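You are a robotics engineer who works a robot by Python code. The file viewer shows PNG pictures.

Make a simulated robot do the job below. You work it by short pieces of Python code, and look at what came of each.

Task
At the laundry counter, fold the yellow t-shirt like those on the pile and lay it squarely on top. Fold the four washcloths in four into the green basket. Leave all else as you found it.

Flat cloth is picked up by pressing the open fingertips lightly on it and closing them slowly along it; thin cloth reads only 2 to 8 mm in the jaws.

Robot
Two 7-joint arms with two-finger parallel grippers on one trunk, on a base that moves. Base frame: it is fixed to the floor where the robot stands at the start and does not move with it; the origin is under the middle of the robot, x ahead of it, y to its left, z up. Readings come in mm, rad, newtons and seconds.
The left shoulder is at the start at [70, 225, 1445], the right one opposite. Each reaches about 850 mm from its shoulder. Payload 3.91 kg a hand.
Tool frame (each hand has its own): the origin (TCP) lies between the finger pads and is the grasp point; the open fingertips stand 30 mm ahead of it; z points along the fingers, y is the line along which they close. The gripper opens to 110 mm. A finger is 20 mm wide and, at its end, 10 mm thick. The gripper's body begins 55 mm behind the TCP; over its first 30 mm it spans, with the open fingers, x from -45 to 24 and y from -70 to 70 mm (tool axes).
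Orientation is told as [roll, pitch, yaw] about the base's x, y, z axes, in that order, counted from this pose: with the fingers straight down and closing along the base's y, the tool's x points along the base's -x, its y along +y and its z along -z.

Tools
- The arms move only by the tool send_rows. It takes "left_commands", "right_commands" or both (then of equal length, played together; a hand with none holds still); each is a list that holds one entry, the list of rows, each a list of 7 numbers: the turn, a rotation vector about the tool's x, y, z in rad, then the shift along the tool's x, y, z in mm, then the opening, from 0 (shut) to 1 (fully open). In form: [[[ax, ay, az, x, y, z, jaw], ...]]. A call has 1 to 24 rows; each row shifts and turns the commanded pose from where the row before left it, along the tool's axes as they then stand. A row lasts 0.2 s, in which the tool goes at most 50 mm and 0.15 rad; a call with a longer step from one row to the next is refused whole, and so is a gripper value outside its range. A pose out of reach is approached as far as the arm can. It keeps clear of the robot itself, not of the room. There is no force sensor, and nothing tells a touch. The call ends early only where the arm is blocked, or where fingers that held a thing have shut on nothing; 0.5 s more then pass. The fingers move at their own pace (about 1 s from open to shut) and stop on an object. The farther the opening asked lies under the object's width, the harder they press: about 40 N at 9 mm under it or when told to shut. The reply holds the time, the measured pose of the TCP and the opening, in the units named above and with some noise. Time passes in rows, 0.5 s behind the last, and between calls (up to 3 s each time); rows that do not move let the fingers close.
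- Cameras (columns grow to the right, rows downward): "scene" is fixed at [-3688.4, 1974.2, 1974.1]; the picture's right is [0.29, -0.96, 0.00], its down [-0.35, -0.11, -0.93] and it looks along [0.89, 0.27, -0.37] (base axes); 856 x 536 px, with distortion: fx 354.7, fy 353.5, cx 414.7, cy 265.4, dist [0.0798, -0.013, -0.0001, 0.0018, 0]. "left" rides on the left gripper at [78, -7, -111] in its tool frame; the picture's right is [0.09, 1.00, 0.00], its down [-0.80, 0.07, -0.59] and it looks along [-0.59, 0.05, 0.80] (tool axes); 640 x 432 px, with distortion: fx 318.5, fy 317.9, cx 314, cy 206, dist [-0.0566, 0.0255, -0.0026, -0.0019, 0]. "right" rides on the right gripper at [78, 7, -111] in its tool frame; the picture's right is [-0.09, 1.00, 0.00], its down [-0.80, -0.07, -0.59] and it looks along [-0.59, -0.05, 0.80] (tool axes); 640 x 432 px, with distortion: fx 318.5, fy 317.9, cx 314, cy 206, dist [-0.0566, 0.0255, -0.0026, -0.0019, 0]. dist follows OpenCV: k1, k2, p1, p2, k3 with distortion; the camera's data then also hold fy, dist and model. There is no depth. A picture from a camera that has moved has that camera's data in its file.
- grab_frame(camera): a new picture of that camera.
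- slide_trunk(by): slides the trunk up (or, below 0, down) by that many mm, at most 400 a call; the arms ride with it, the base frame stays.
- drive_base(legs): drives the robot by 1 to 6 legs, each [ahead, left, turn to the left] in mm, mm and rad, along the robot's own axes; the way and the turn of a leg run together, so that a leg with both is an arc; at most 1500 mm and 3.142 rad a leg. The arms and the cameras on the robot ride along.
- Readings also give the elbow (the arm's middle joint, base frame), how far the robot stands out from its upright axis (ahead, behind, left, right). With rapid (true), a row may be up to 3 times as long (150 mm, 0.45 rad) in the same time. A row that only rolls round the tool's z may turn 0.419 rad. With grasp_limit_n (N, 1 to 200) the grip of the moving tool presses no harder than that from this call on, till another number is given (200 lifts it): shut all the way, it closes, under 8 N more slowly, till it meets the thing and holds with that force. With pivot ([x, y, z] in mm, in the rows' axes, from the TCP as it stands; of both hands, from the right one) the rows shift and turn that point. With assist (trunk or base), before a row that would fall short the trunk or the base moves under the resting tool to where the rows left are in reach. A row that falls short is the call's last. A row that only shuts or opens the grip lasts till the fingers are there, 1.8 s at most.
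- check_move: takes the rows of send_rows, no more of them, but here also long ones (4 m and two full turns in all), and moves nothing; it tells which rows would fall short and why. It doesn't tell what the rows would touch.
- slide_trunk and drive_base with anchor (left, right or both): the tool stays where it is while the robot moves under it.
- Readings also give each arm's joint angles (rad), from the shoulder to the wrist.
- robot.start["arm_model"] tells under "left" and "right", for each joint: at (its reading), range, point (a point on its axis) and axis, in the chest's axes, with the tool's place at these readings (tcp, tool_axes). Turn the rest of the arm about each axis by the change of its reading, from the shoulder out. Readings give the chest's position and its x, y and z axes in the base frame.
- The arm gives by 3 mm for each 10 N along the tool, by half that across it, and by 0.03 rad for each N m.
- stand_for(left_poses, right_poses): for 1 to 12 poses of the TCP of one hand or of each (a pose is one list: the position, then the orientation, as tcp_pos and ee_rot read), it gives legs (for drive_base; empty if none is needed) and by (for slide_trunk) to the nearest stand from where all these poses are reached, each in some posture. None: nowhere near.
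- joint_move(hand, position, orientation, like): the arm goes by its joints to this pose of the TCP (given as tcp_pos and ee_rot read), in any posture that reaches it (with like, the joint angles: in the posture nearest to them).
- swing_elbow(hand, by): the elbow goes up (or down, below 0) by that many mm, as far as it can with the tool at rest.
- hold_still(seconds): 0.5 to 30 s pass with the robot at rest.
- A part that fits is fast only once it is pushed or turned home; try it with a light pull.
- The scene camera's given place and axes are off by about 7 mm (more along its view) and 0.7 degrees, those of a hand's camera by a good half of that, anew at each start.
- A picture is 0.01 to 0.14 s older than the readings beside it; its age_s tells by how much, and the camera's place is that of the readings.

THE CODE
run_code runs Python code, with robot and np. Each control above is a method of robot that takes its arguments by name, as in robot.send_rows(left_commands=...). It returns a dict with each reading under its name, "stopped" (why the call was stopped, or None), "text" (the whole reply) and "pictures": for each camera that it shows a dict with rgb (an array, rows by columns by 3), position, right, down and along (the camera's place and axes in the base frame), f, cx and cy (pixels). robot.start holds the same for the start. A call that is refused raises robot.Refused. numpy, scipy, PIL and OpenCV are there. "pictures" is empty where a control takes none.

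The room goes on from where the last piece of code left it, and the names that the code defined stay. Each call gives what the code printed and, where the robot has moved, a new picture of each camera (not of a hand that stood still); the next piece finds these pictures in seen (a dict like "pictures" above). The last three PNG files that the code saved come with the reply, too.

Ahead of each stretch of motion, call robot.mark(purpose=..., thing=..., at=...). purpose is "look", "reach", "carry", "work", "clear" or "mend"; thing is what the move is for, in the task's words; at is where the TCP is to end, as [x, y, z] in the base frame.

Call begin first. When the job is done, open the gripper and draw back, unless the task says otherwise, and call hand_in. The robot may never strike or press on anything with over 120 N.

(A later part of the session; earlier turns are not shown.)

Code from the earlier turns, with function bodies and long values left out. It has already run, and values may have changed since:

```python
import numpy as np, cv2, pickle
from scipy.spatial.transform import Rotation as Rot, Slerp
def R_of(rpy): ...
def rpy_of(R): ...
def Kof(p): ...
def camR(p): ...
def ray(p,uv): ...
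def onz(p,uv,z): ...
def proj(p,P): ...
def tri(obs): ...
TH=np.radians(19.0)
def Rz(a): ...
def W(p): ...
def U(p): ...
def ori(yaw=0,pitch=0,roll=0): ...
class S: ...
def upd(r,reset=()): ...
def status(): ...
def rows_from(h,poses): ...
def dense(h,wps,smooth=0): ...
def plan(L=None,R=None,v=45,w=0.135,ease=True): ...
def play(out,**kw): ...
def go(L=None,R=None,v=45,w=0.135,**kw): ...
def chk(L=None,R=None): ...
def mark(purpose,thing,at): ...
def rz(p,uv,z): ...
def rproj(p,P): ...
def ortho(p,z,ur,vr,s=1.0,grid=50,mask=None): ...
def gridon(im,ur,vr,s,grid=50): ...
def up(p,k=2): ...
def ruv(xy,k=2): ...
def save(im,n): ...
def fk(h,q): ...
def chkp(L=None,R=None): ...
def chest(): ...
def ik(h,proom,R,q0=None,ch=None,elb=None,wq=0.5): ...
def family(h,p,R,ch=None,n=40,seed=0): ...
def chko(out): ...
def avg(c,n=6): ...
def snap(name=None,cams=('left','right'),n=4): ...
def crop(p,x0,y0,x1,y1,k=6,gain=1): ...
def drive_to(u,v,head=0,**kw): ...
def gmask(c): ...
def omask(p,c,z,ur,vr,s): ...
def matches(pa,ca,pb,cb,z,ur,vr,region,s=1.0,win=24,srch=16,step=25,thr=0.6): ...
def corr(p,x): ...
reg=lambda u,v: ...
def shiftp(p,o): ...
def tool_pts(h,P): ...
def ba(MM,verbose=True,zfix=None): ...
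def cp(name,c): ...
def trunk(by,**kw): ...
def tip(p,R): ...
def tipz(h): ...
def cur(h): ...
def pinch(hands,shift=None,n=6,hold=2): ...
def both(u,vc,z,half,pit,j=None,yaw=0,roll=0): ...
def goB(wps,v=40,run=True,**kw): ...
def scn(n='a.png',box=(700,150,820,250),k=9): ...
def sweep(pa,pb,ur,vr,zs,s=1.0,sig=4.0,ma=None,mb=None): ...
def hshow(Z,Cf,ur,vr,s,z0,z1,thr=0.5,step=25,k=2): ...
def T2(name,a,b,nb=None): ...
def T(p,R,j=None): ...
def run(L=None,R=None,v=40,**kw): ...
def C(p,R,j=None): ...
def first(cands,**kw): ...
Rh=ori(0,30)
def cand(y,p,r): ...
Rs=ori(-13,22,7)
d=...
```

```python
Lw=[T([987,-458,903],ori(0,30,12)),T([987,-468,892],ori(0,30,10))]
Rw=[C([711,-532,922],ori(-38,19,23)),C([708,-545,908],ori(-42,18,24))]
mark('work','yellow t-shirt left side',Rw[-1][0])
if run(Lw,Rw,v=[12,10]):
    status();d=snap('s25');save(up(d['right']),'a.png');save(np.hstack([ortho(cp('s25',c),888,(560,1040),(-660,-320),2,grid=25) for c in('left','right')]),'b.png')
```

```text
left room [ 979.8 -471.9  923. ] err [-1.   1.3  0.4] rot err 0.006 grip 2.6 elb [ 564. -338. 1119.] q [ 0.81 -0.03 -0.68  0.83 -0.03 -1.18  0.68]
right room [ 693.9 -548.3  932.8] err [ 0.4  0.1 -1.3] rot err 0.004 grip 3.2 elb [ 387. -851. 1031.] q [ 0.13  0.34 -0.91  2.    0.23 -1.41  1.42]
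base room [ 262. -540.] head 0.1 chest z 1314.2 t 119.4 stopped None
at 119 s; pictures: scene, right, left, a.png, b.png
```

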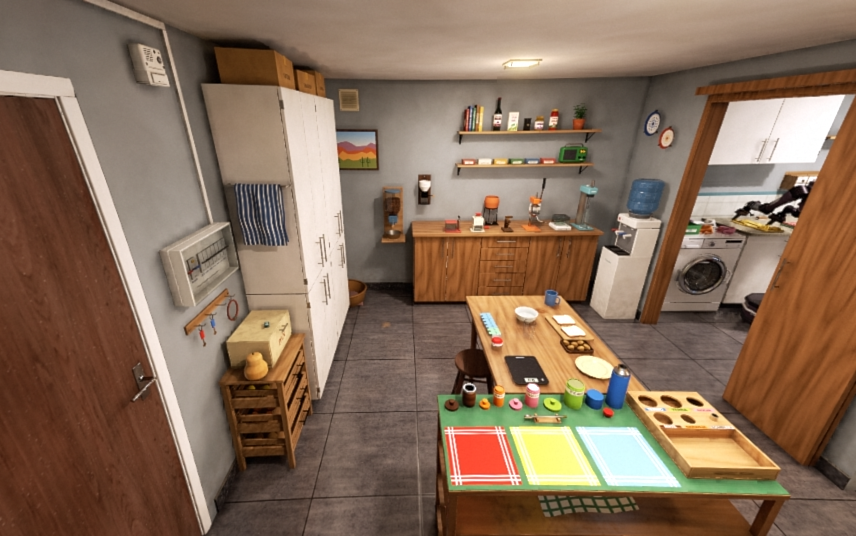

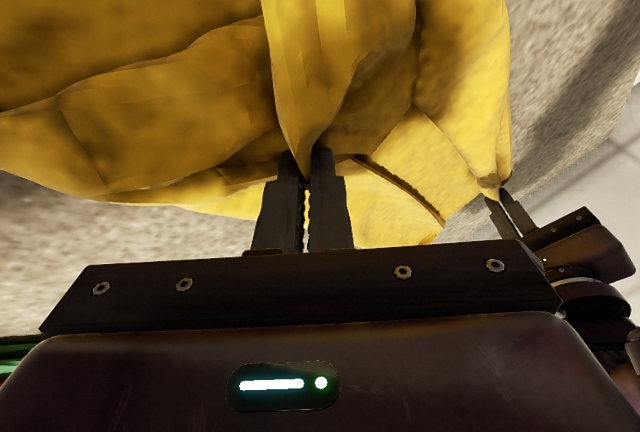

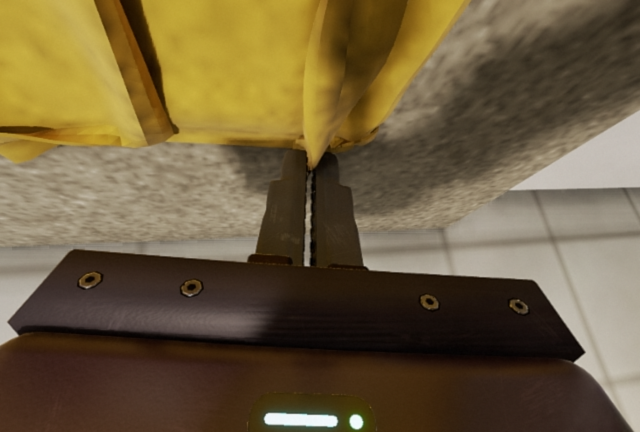

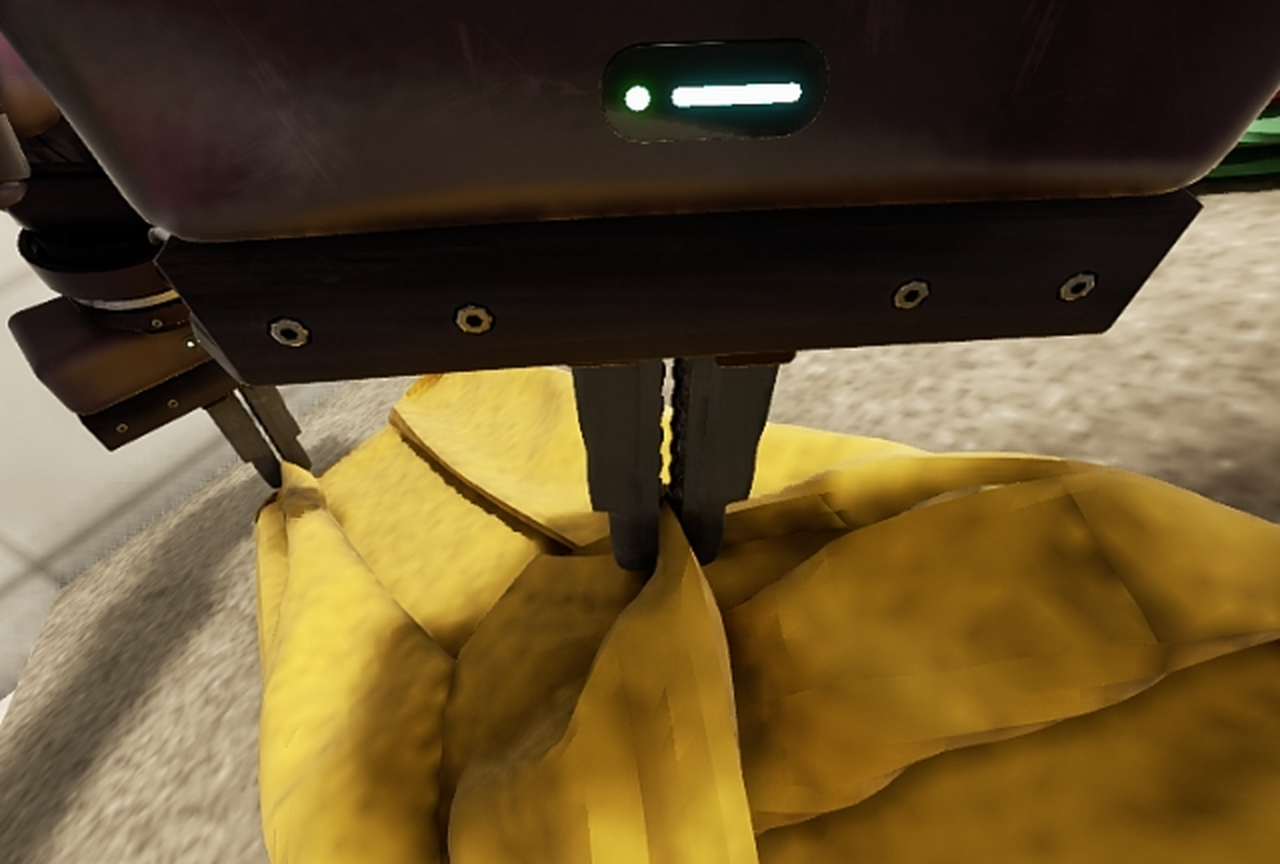

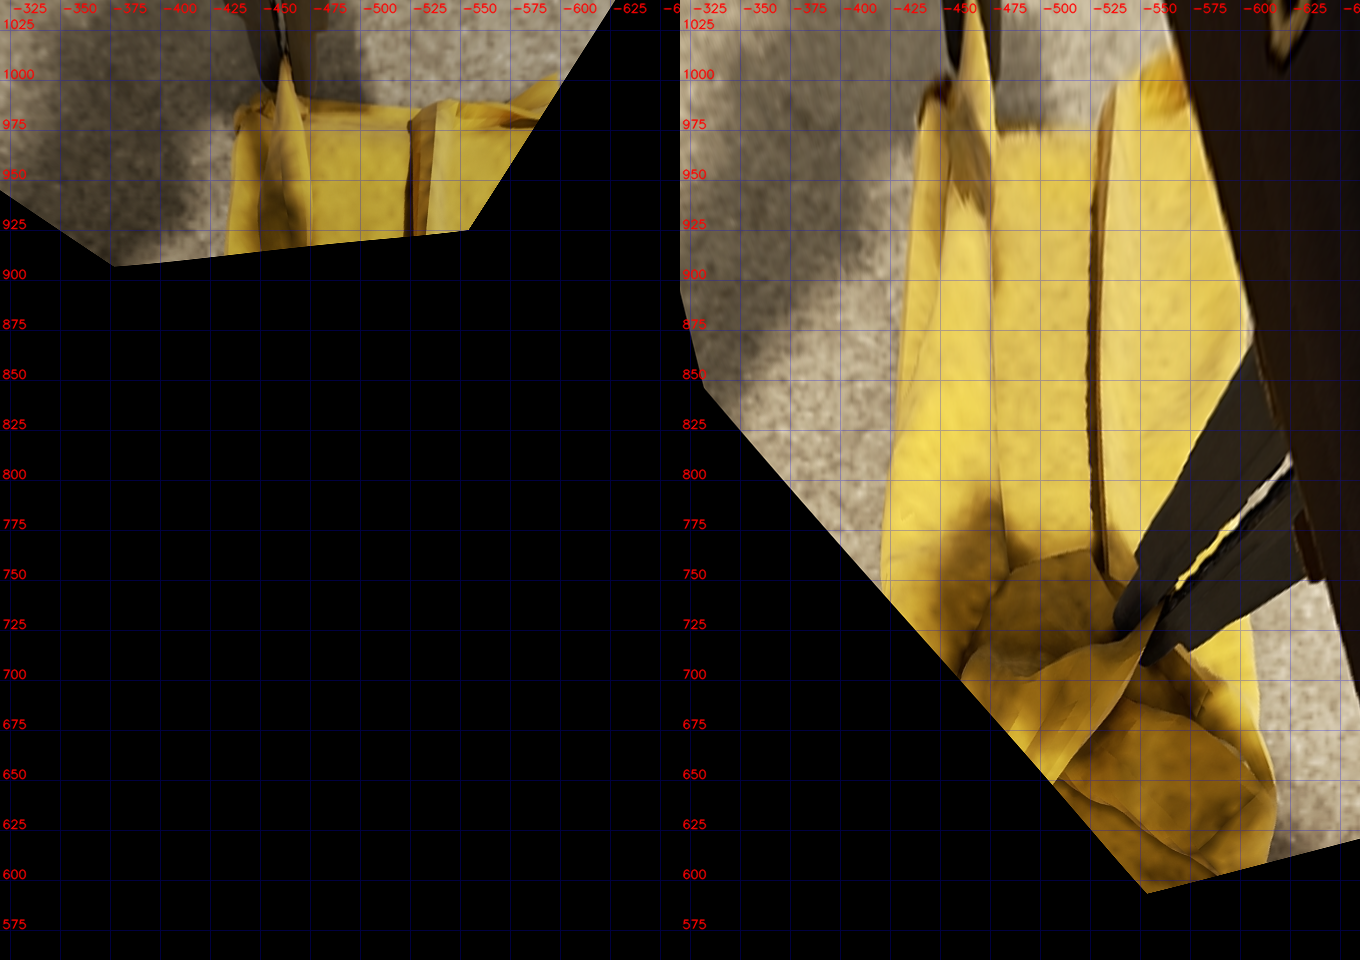

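```python
Rr=ori(-42,18,24);Rl=ori(0,30,10)
preL=[T([987,-477,891],Rl,0.25),T([987,-481,893],Rl,0.28),T([980,-470,935],ori(0,30,6),0.35)]
preR=[C([702,-556,906],Rr,0.3),C([702,-560,909],Rr,0.33),C([705,-580,950],ori(-32,20,16),0.4)]
c=[]
for (u,v,z,y,p) in((700,-640,1000,60,10),(720,-640,1000,65,15),(740,-640,990,70,20),(740,-640,990,50,20)):
    c.append((preL+[T([940,-440,975],ori(-25,26,0),0.38),T([920,-410,985],ori(-60,22,0),0.38)],preR+[T([730,-610,965],ori(5,26,5),0.6),T([u,v,z],ori(y,p,0),0.8)],[4,5,25,40,40]))
mark('clear','yellow t-shirt left side',[720,-650,1030])
ok=first(c);status()
if ok:
    d=snap('s26');save(np.hstack([ortho(cp('s26',c),888,(520,1040),(-680,-340),2,grid=25) for c in('left','right')]),'b.png')
```

```text
0 right hand would fall short: row 14, 15, 16, 17, 18, 19, 20 (row 14: the arm would meet the robot's body; short by 4.0 mm and 0.07 rad; another posture of the arm reaches
1 right hand would fall short: row 14, 15, 16, 17, 18, 19, 20 (row 14: the arm would meet the robot's body; short by 3.0 mm and 0.07 rad; another posture of the arm reaches
2 right hand would fall short: row 15, 16, 17, 18, 19, 20, 21 (row 15: the arm would meet the robot's body; short by 4.0 mm and 0.122 rad; another posture of the arm reache
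3 right hand would fall short: row 14, 15, 16, 17, 18 (row 14: the arm would meet the robot's body; short by 3.0 mm and 0.052 rad; another posture of the arm reaches the la
left room [ 979.8 -471.9  923. ] err [-1.   1.3  0.4] rot err 0.006 grip 2.6 elb [ 564. -338. 1119.] q [ 0.81 -0.03 -0.68  0.83 -0.03 -1.18  0.68]
right room [ 693.9 -548.3  932.8] err [ 0.4  0.1 -1.3] rot err 0.004 grip 3.2 elb [ 387. -851. 1031.] q [ 0.13  0.34 -0.91  2.    0.23 -1.41  1.42]
base room [ 262. -540.] head 0.1 chest z 1314.2 t 119.4 stopped None
at 119 s; pictures: scene
```

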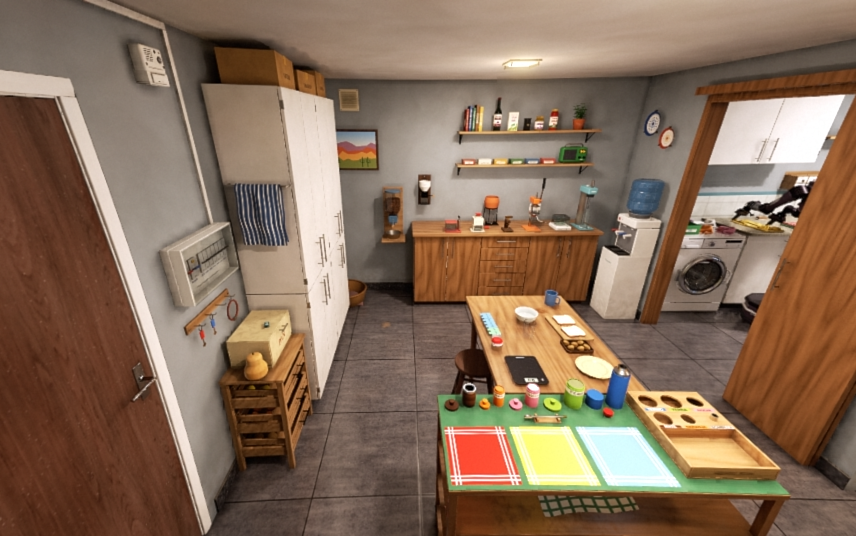

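```python
def camgap(h,q):
    t,Tm,pts=fk(h,q);c=t+Tm@np.array([78,-7 if h=='left' else 7,-111.])
    a,b=pts[3],pts[4];s=np.clip((c-a)@(b-a)/((b-a)@(b-a)),0,1);d1=np.linalg.norm(c-a-s*(b-a))
    return round(float(d1))
for h,q in(('right',[0.241,-0.106,-0.232,1.522,-0.222,-1.785,0.468]),('left',[0.32,-0.16,0.21,1.96,-0.79,-1.87,0.71]),('left',[-0.02,-0.09,-0.48,2.15,-0.46,-1.98,0.79]),('right',[-0.16,0.07,-0.28,2.28,-0.21,-1.69,0.32]),('left',[0.284,-0.023,0.44,1.421,-0.962,-1.74,0.536]),('right',[-0.1,0.3,-0.72,2.1,0.42,-1.76,0.35])): print(h,camgap(h,q))
def track(h,wps,dz=0,du=0,dv=0,q=None):
    c,Cc=chest();ch=(c+W([du,dv,dz]),Cc)
    for p,R,j in wps:
        q,e,el=ik(h,p,R,q0=q,ch=ch);print('  ',h,np.round(p),q.round(2),'err',round(e,1),'elb',el.round(0),'cam',camgap(h,q))
def ori2(yaw,pitch,fwd): return Rz(TH)@Rot.from_euler('y',-np.radians(fwd)).as_matrix()@Rz(-TH)@ori(yaw,pitch)
for dz in(0,-60):
  for yaw in(60,75):
    print(dz,yaw)
    track('right',[T([968,-590,880],ori(yaw,35)),C([780,-590,1050],ori2(yaw+10,35,25)),C([600,-590,905],ori2(yaw+15,35,25))],dz,q=[0.7,0,0,0.9,0,-1.1,-0.8])
```

```text
right 75
left 73
left 76
right 76
left 74
right 73
0 60
   right [ 963. -598.  910.] [ 0.79 -0.25  0.39  0.71 -0.32 -1.18 -0.91] err 0.0 elb [ 286. -160. -192.] cam 123
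   right [ 764. -606. 1070.] [ 0.29  0.24 -0.11  2.03 -1.47 -0.83  0.53] err 0.0 elb [ 169. -294. -274.] cam 134
   right [ 586. -607.  925.] [-0.63  0.35 -0.16  2.29 -0.65 -0.67 -0.38] err 0.0 elb [ -86. -326. -240.] cam 143
0 75
   right [ 966. -599.  910.] [ 1.01 -0.15  0.49  0.33 -0.31 -1.18 -1.2 ] err 0.0 elb [ 326. -189. -143.] cam 133
   right [ 768. -607. 1072.] [ 0.16 -0.4   0.24  1.98 -1.47 -1.3  -0.32] err 47.3 elb [ 128. -113. -271.] cam 101
   right [ 590. -607.  927.] [-0.46 -0.26  0.22  2.2  -1.47 -0.98 -0.53] err 0.0 elb [ -47. -154. -269.] cam 125
-60 60
   right [ 963. -598.  910.] [ 0.78 -0.32  0.41  0.91 -0.27 -1.35 -0.93] err 0.0 elb [ 281. -140. -190.] cam 114
   right [ 764. -606. 1070.] [ 0.16 -0.4  -0.2   2.17  0.75 -1.75 -1.91] err 0.0 elb [ 129. -105. -267.] cam 137
   right [ 586. -607.  925.] [-0.46 -0.4  -0.39  2.42  1.47 -1.61 -2.87] err 24.5 elb [ -40. -102. -253.] cam 169
-60 75
   right [ 966. -599.  910.] [ 0.94 -0.24  0.51  0.65 -0.37 -1.4  -1.1 ] err 0.0 elb [ 312. -163. -158.] cam 118
   right [ 768. -607. 1072.] [ 0.19 -0.4   0.17  2.07 -1.47 -1.33 -0.21] err 69.4 elb [ 138. -112. -268.] cam 97
   right [ 590. -607.  927.] [-0.31  0.24 -0.01  2.37 -1.47 -0.8   0.09] err 0.0 elb [  -5. -297. -284.] cam 134
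at 119 s; pictures: none, as the robot has not moved
```

```python
def mir(hand,p,yaw,pitch,fwd,j=None,f=C):
    s=1 if hand=='right' else -1
    return f(p,ori2(s*yaw,pitch,fwd),j)
def foldpath(h,v,yaw,pit):
    return [mir(h,[900,v,975],25,24,0,0.36),mir(h,[955,v,930],yaw,pit,0,0.36,T),mir(h,[965,v,880],yaw,pit,0,0.36,T),mir(h,[920,v,960],yaw,pit-8,12),mir(h,[790,v,1020],yaw+3,10,25),mir(h,[670,v,985],yaw+5,6,30),mir(h,[605,v,908],yaw+5,6,30)]
for yaw,pit in((60,30),(65,30),(70,30),(55,28)):
    L=preL+foldpath('left',-447,yaw,pit);R=preR+foldpath('right',-595,yaw,pit)
    print(yaw,pit,chko(plan(L,R,v=45))[:400])
track('right',foldpath('right',-595,60,30),q=[0.7,0,0,0.9,0,-1.1,0])
```

```text
60 30 every row is in reach
65 30 every row is in reach
70 30 every row is in reach
55 28 every row is in reach
   right [ 889. -600. 1002.] [ 0.47 -0.18 -0.16  1.45 -0.14 -1.54 -0.09] err 0.0 elb [ 217. -168. -252.] cam 81
   right [ 952. -600.  961.] [ 0.77 -0.23  0.28  0.88 -0.54 -1.35 -0.6 ] err 0.0 elb [ 283. -162. -196.] cam 103
   right [ 962. -600.  911.] [ 0.82 -0.18  0.24  0.65 -0.45 -1.17 -0.68] err 0.0 elb [ 296. -178. -186.] cam 117
   right [ 909. -605.  986.] [ 0.51 -0.25  0.09  1.33 -0.52 -1.42 -0.57] err 0.0 elb [ 226. -154. -243.] cam 97
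   right [ 775. -600. 1046.] [ 0.15 -0.13 -0.23  2.   -0.56 -1.65 -0.37] err 0.0 elb [ 131. -184. -290.] cam 76
   right [ 654. -598. 1010.] [-0.05  0.33 -0.56  2.32 -0.58 -1.58  0.07] err 0.0 elb [  69. -312. -288.] cam 79
   right [ 589. -598.  933.] [ 0.46  0.79 -1.35  2.3  -0.39 -1.4   0.67] err 0.0 elb [ 169. -426. -198.] cam 108
at 119 s; pictures: scene
```

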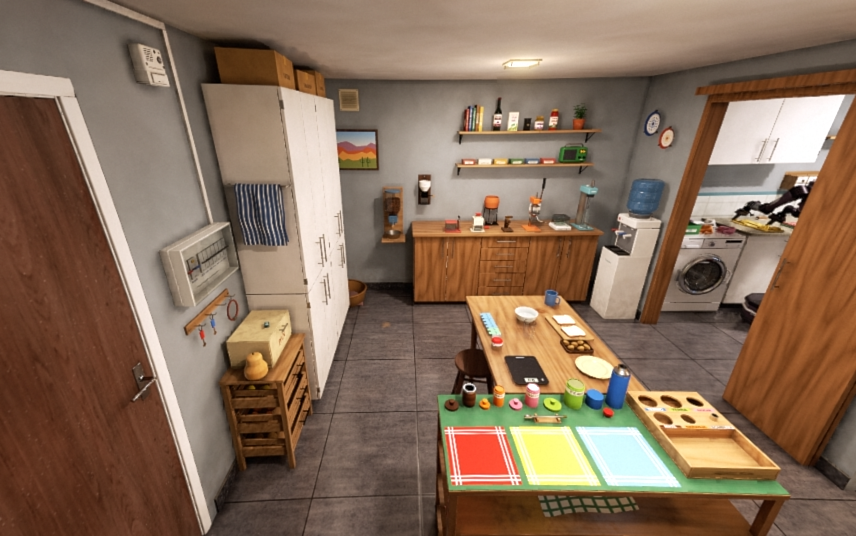

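```python
def hov(h,v): return [mir(h,[905,v,975],22,24,0,0.36),mir(h,[945,v,945],72,28,0,0.36,T)]
mark('reach','yellow t-shirt hem',[945,-605,975])
if run(preL+hov('left',-435),preR+hov('right',-605),v=[4,5,25,45,40]):
    status();d=snap('s26');save(np.hstack([ortho(cp('s26',c),886,(700,1060),(-660,-380),2.4,grid=20) for c in('left','right')]),'b.png')
    ur,vr=(820,1020),(-640,-400)
    Z,Cf=sweep(cp('s26','left'),cp('s26','right'),ur,vr,np.arange(876,915,1.0),s=1.0,sig=5)
    save(hshow(Z,Cf,ur,vr,1.0,880,910,step=10,k=4),'a.png')
```

```text
left room [ 943.  -428.   976.6] err [-0.4  2.   0.4] rot err 0.003 grip 38.2 elb [ 579. -342. 1139.] q [ 0.89 -0.11  0.43  0.75 -1.03 -1.47 -0.43]
right room [ 943.8 -609.5  975.1] err [ 0.4  0.5 -1.1] rot err 0.007 grip 40.8 elb [ 574. -718. 1136.] q [ 0.86 -0.18  0.35  0.78 -0.87 -1.45 -0.5 ]
base room [ 262. -540.] head 0.1 chest z 1313.3 t 124.3 stopped None
at 124 s; pictures: scene, right, left, b.png, a.png
```

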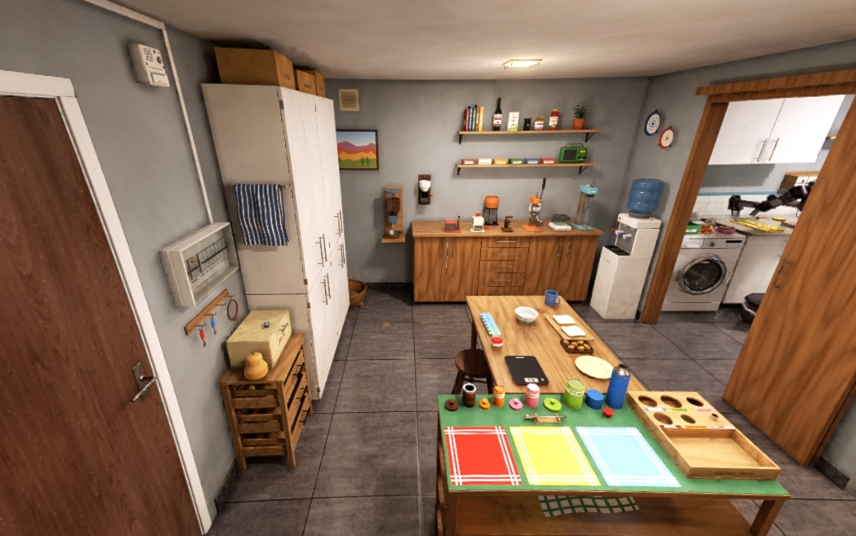

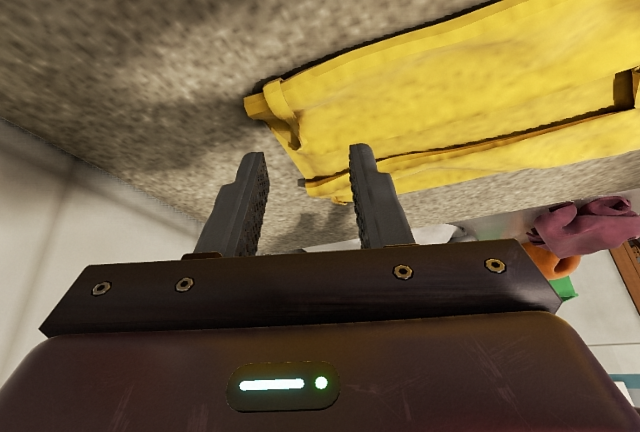

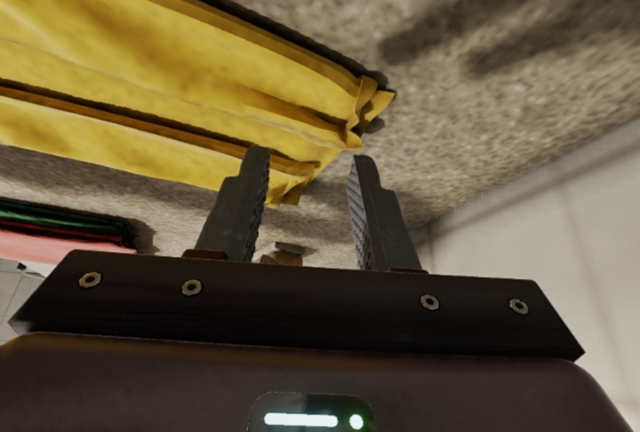

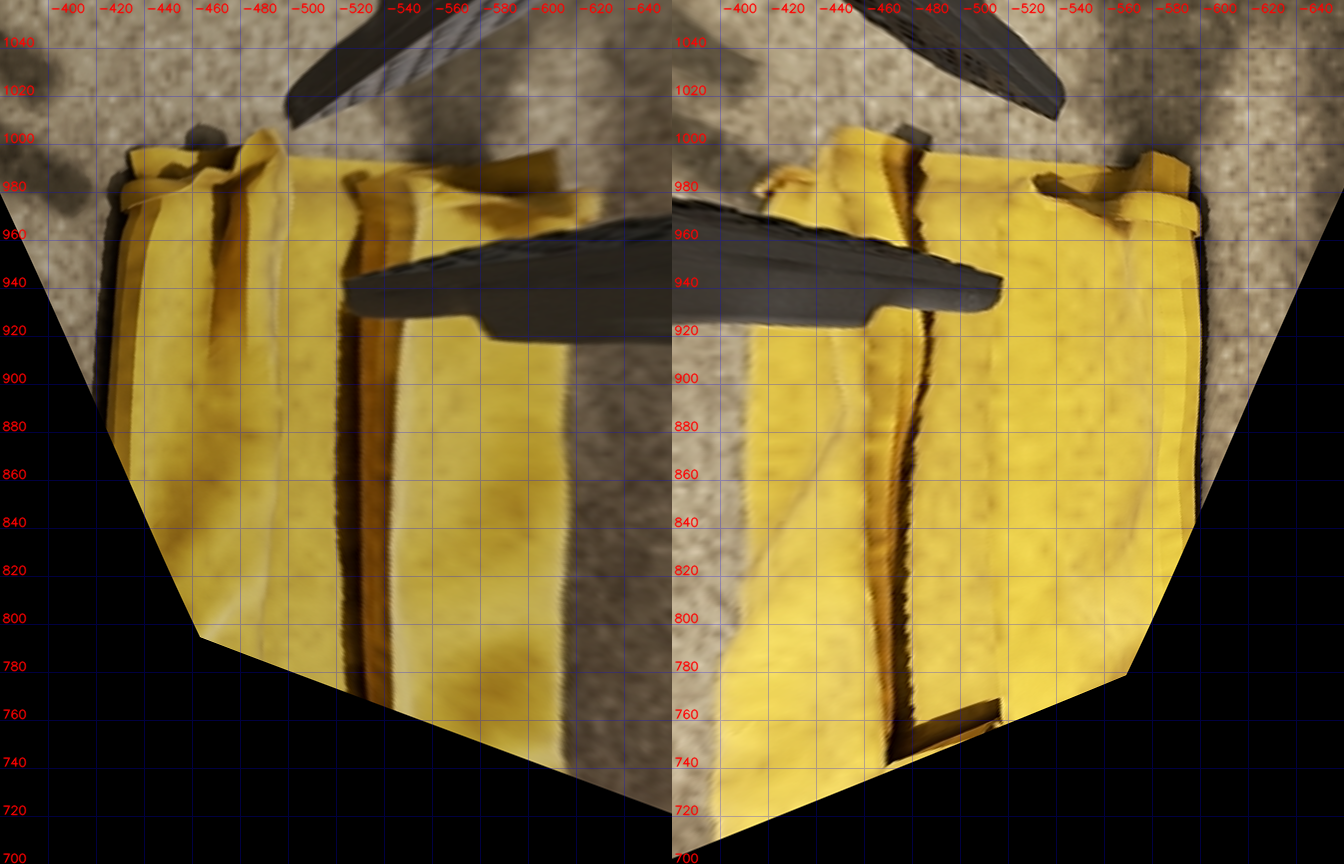

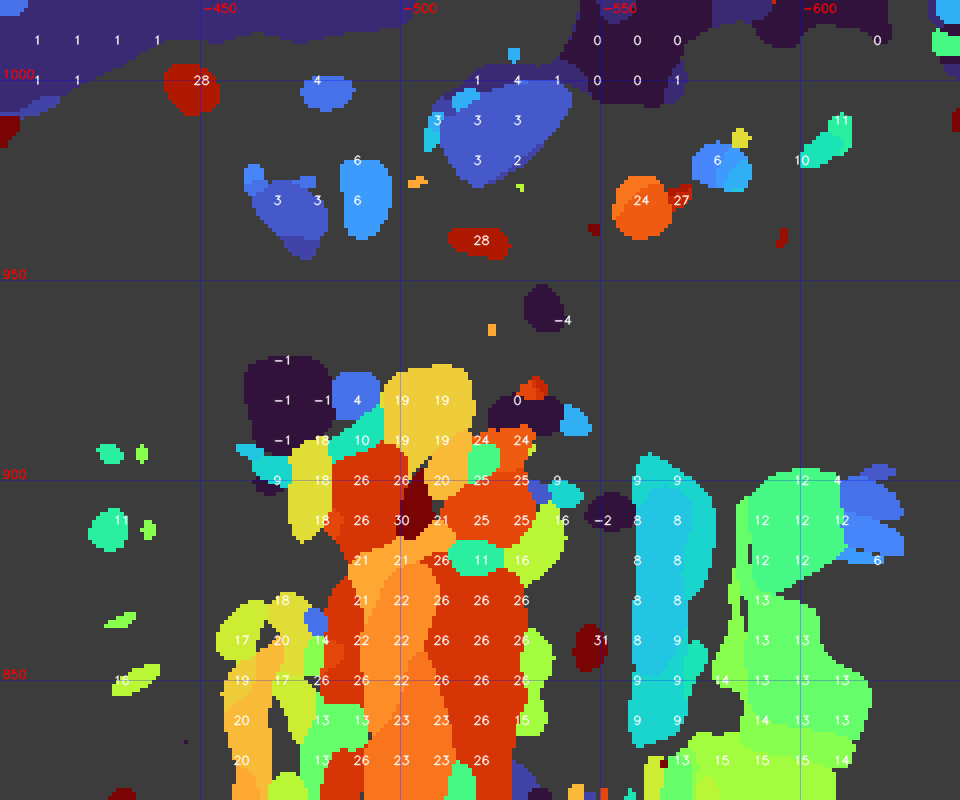

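```python
def gr(h,u,v): return [mir(h,[u,v,900],72,28,0,0.4,T),mir(h,[u,v,879.5],72,28,0,0.4,T)]
mark('reach','yellow t-shirt hem',[975,-592,911])
if run(gr('left',979,-441),gr('right',976,-586),v=[25,8]):
    status();d=snap('s27',n=1);save(np.hstack([crop(d[c],400,380,900,800,3) for c in('left','right')]),'a.png')
```

```text
left room [ 980.2 -434.3  914.8] err [2.8 1.7 4.1] rot err 0.006 grip 44.2 elb [ 611. -323. 1194.] q [ 1.1  -0.04  0.34  0.2  -0.4  -1.14 -1.02]
right room [ 978.7 -590.8  913.9] err [4.3 0.2 3.2] rot err 0.003 grip 43.8 elb [ 614. -732. 1207.] q [ 1.14 -0.14  0.36  0.12 -0.19 -1.09 -1.14]
base room [ 262. -540.] head 0.1 chest z 1314.0 t 126.2 stopped None
at 126 s; pictures: scene, right, left, a.png
```

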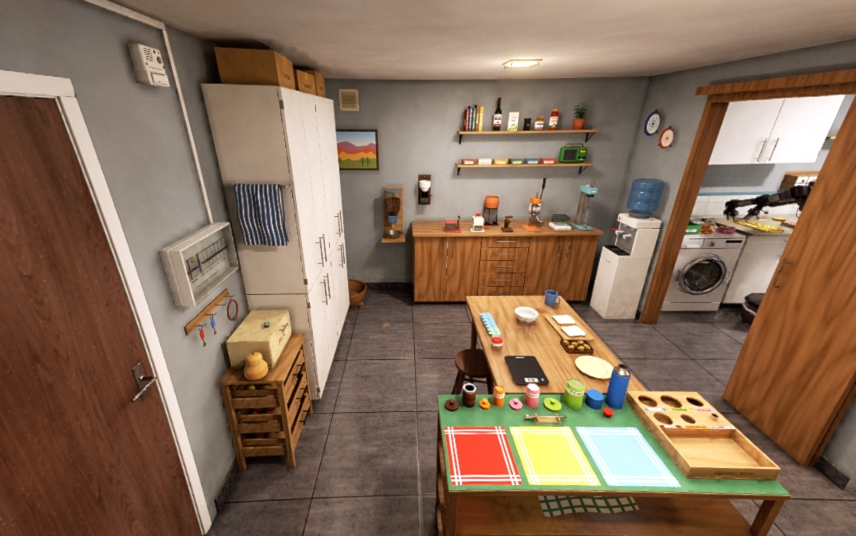

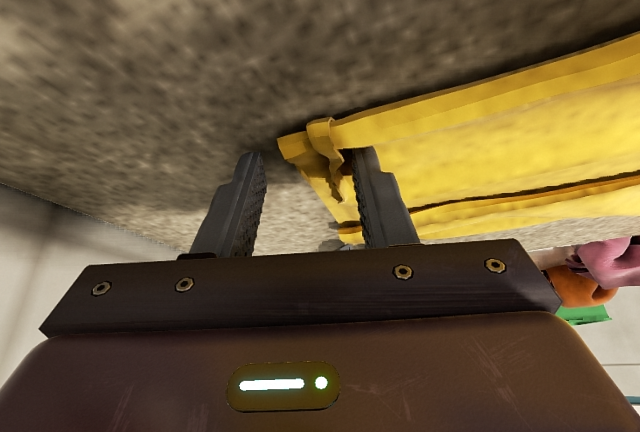

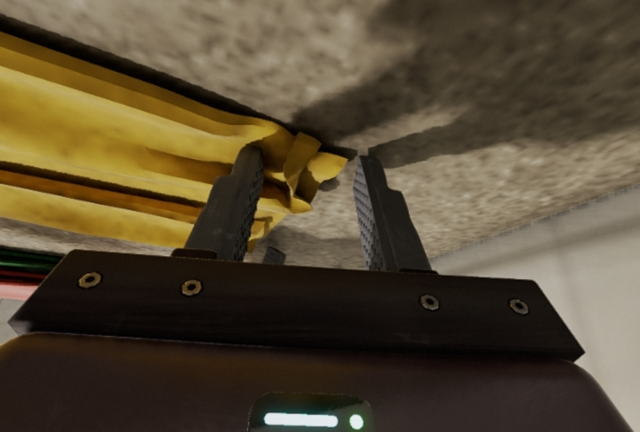

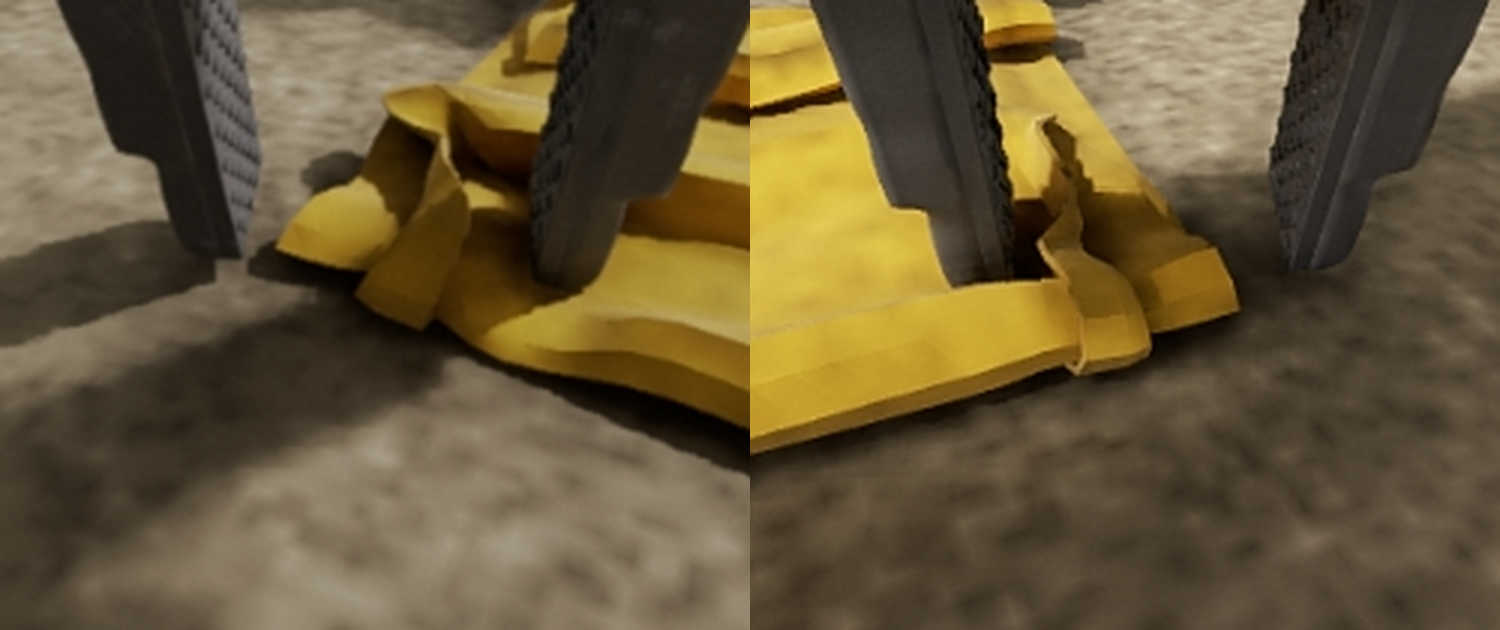

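```python
pinch(('left','right'),{'left':[-18,-4,0.5],'right':[-18,4,0]},n=6);status()
if min(S.last['left_grip_width'],S.last['right_grip_width'])>1.2:
    def fp(h,v): return [mir(h,[958,v,900],72,27,2),mir(h,[925,v,955],72,22,10),mir(h,[860,v,1000],74,16,18),mir(h,[785,v,1020],75,10,25)]
    L=fp('left',-450);R=fp('right',-577)
    mark('work','yellow t-shirt half fold',R[-1][0])
    if run(L,R,v=[10,25,30,30]):
        status();d=snap('s28');scn('a.png');save(np.hstack([ortho(cp('s28',c),890,(520,900),(-680,-360),2,grid=20) for c in('left','right')]),'b.png')
```

```text
left room [ 961.8 -438.   914.9] err [2.4 2.  3.7] rot err 0.01 grip 2.3 elb [ 582. -340. 1144.] q [ 0.9  -0.1   0.34  0.55 -0.56 -1.27 -0.86]
right room [ 960.  -587.9  914. ] err [ 3.6 -0.9  3.3] rot err 0.012 grip 4.3 elb [ 579. -717. 1146.] q [ 0.9  -0.18  0.27  0.54 -0.45 -1.23 -0.88]
base room [ 263. -540.] head 0.1 chest z 1314.7 t 127.9 stopped None
left room [ 770.5 -444.4 1047. ] err [-0.8  0.6  0.8] rot err 0.004 grip 2.3 elb [ 552. -139. 1202.] q [ 1.05  0.69 -1.04  1.96 -1.48 -0.65  1.25]
right room [ 771.6 -581.1 1044.9] err [ 0.3  1.  -1.3] rot err 0.006 grip 2.7 elb [ 589. -904. 1229.] q [ 1.23  0.54 -1.27  1.89 -1.43 -0.65  1.4 ]
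base room [ 262. -540.] head 0.1 chest z 1313.5 t 133.5 stopped None
at 134 s; pictures: scene, right, left, a.png, b.png
```

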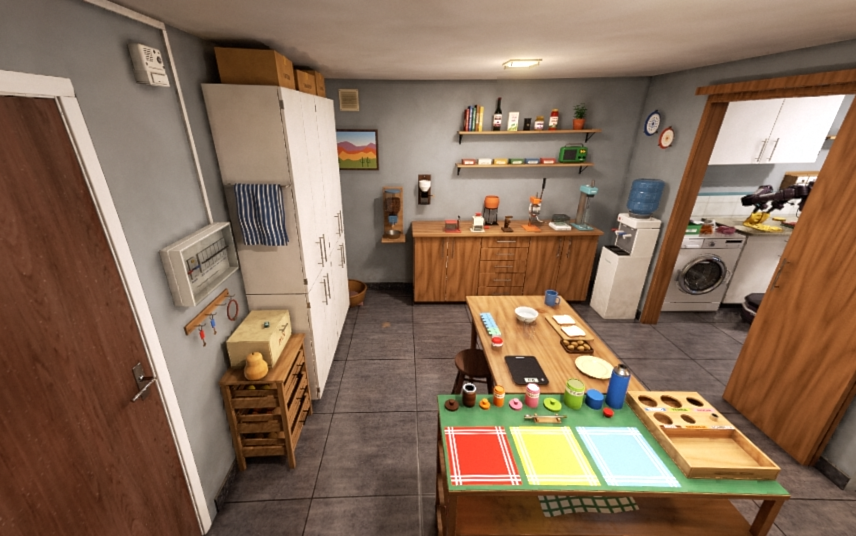

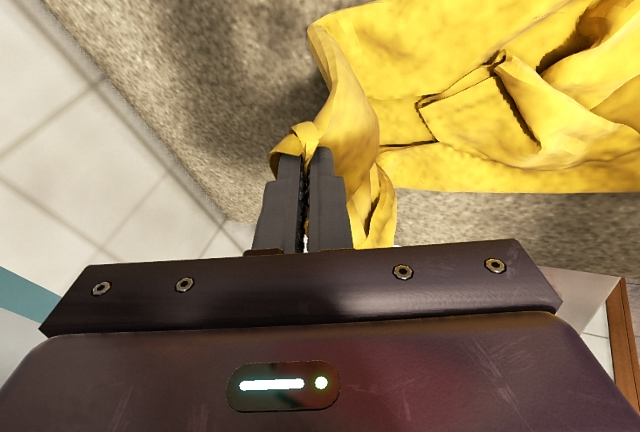

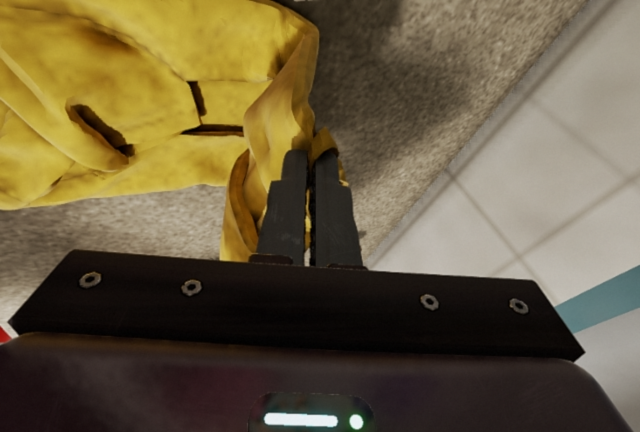

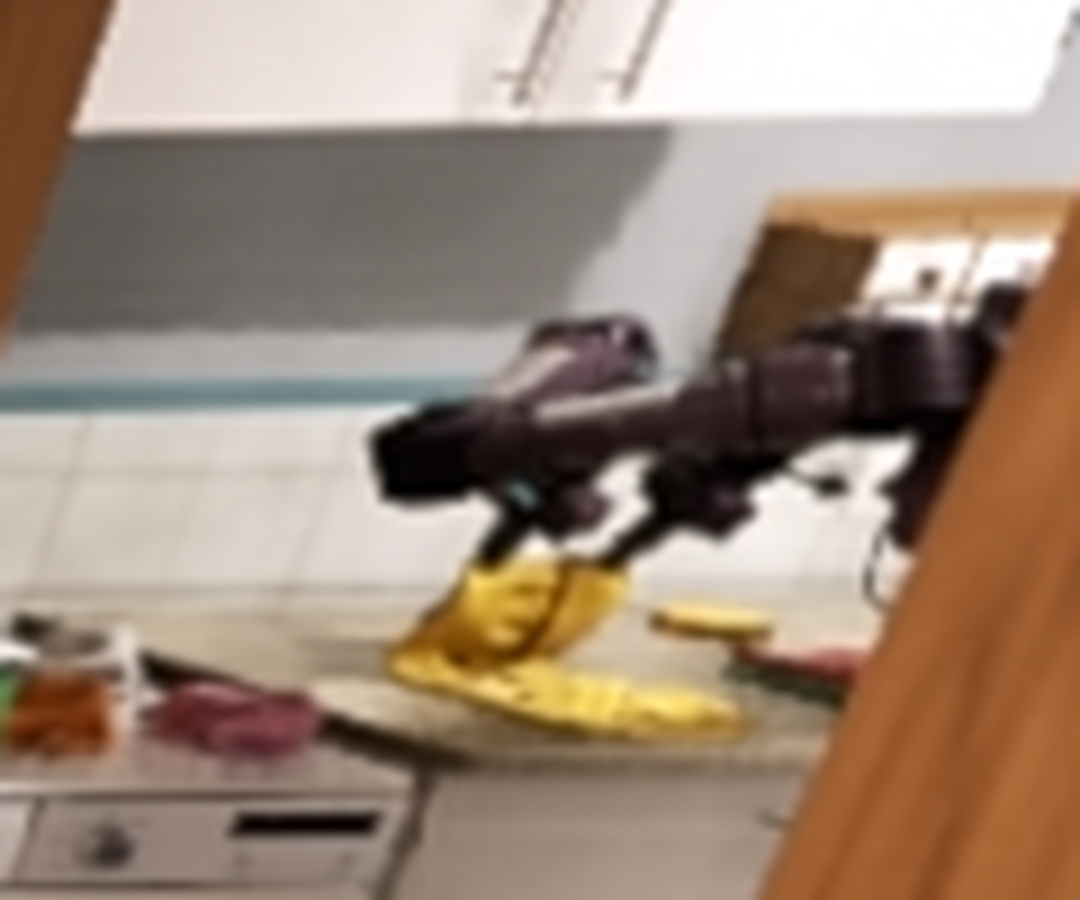

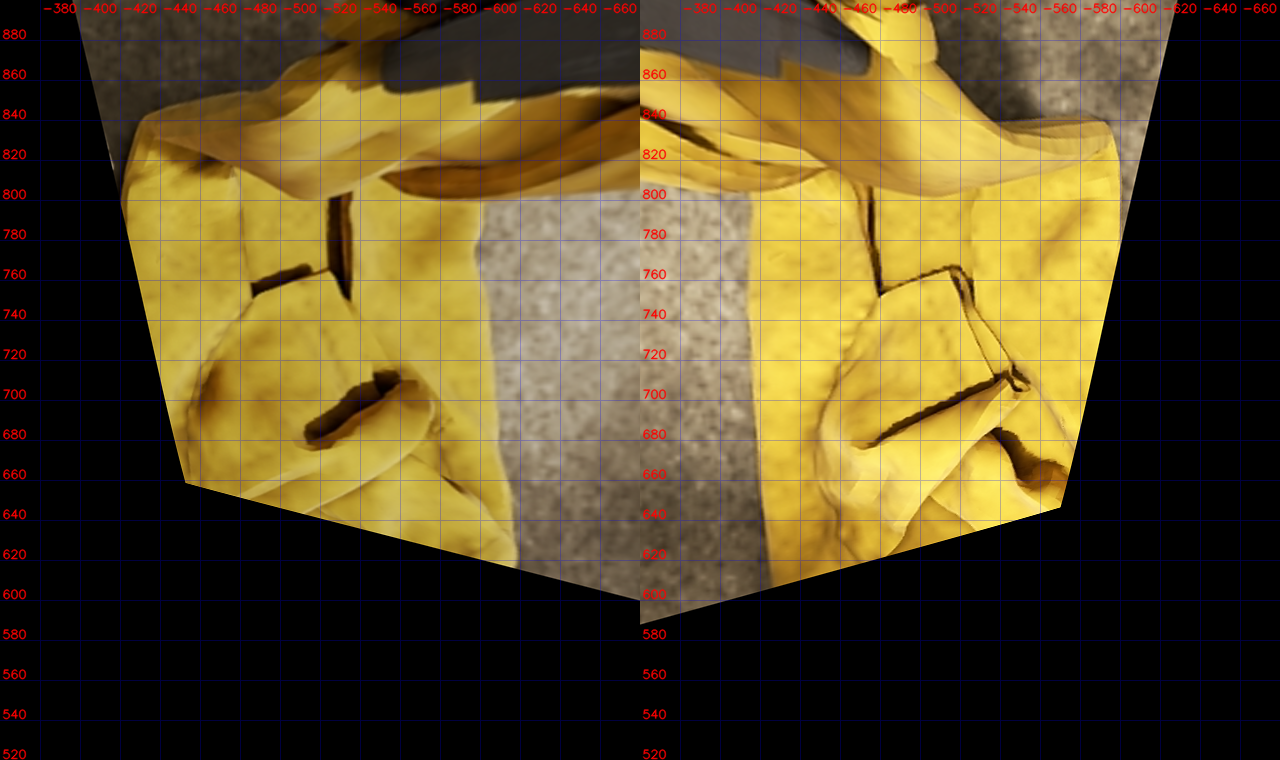

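```python
def fp(h,v): return [mir(h,[715,v,1005],76,8,28),mir(h,[660,v,965],76,7,30)]
L=fp('left',-449);R=fp('right',-578)
mark('work','yellow t-shirt half fold',R[-1][0])
if run(L,R,v=[30,25]):
    status();d=snap('s29');save(np.hstack([ortho(cp('s29',c),886,(520,900),(-680,-360),2,grid=20) for c in('left','right')]),'b.png')
```

```text
left room [ 643.5 -444.8  989.8] err [-0.8  0.6 -0.5] rot err 0.006 grip 2.3 elb [ 556. -126. 1240.] q [ 1.25  0.75 -1.64  2.34 -1.34 -0.92  1.69]
right room [ 644.7 -580.3  989.7] err [ 0.3  1.2 -0.6] rot err 0.007 grip 2.7 elb [ 614. -874. 1281.] q [ 1.47  0.43 -1.83  2.23 -1.38 -0.82  1.99]
base room [ 262. -540.] head 0.1 chest z 1314.1 t 135.9 stopped None
at 136 s; pictures: scene, right, left, b.png
```

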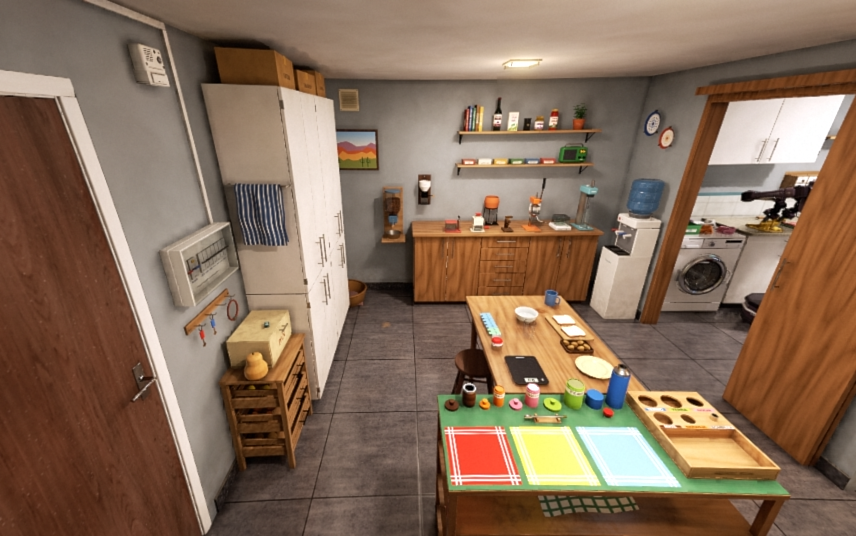

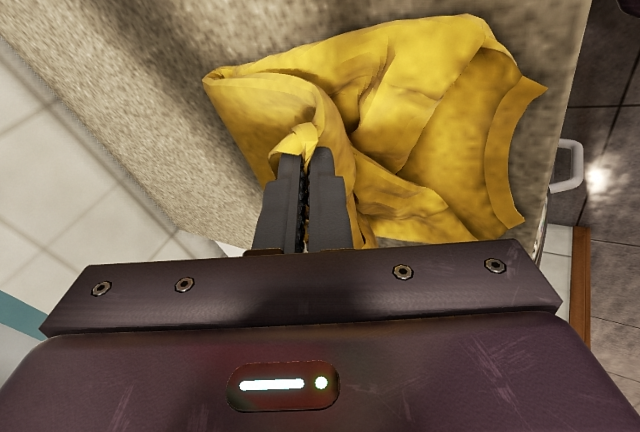

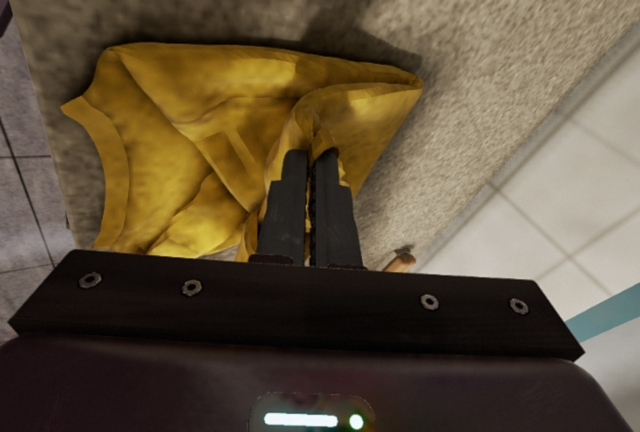

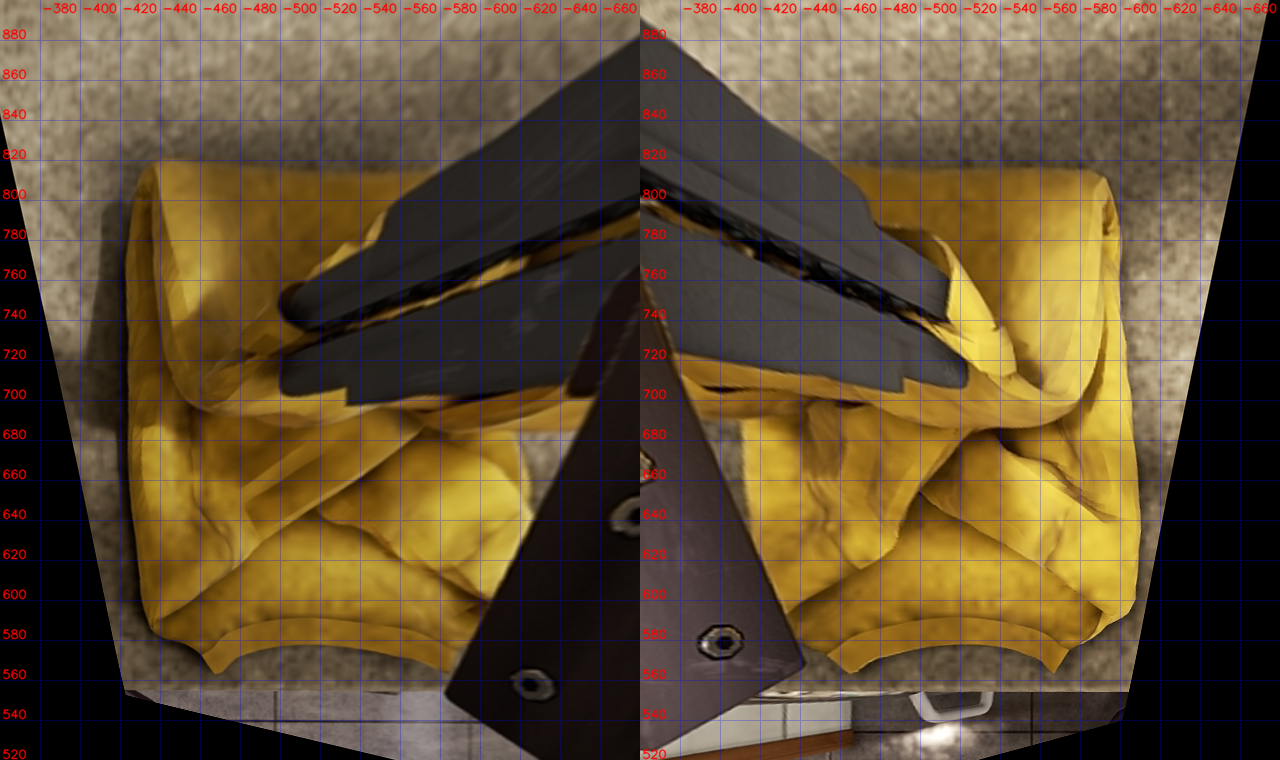

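```python
def fp(h,v): return [mir(h,[625,v,940],76,7,31),mir(h,[607,v,915],76,7,32)]
L=fp('left',-450);R=fp('right',-579)
mark('work','yellow t-shirt half fold',R[-1][0])
if run(L,R,v=[20,14]):
    status();d=snap('s30');save(np.hstack([ortho(cp('s30',c),893,(520,900),(-680,-360),2,grid=20) for c in('left','right')]),'b.png')
```

```text
left room [ 589.9 -445.9  940. ] err [-0.6  0.5  0.2] rot err 0.003 grip 2.3 elb [ 546. -123. 1220.] q [ 1.17  0.76 -1.89  2.36 -1.02 -1.2   1.52]
right room [ 590.8 -581.2  938.9] err [ 0.3  1.3 -0.9] rot err 0.005 grip 2.7 elb [ 634. -794. 1295.] q [ 1.54  0.14 -2.17  2.24 -1.31 -0.96  2.37]
base room [ 262. -540.] head 0.1 chest z 1314.5 t 137.7 stopped None
at 141 s; pictures: scene, right, left, b.png
```

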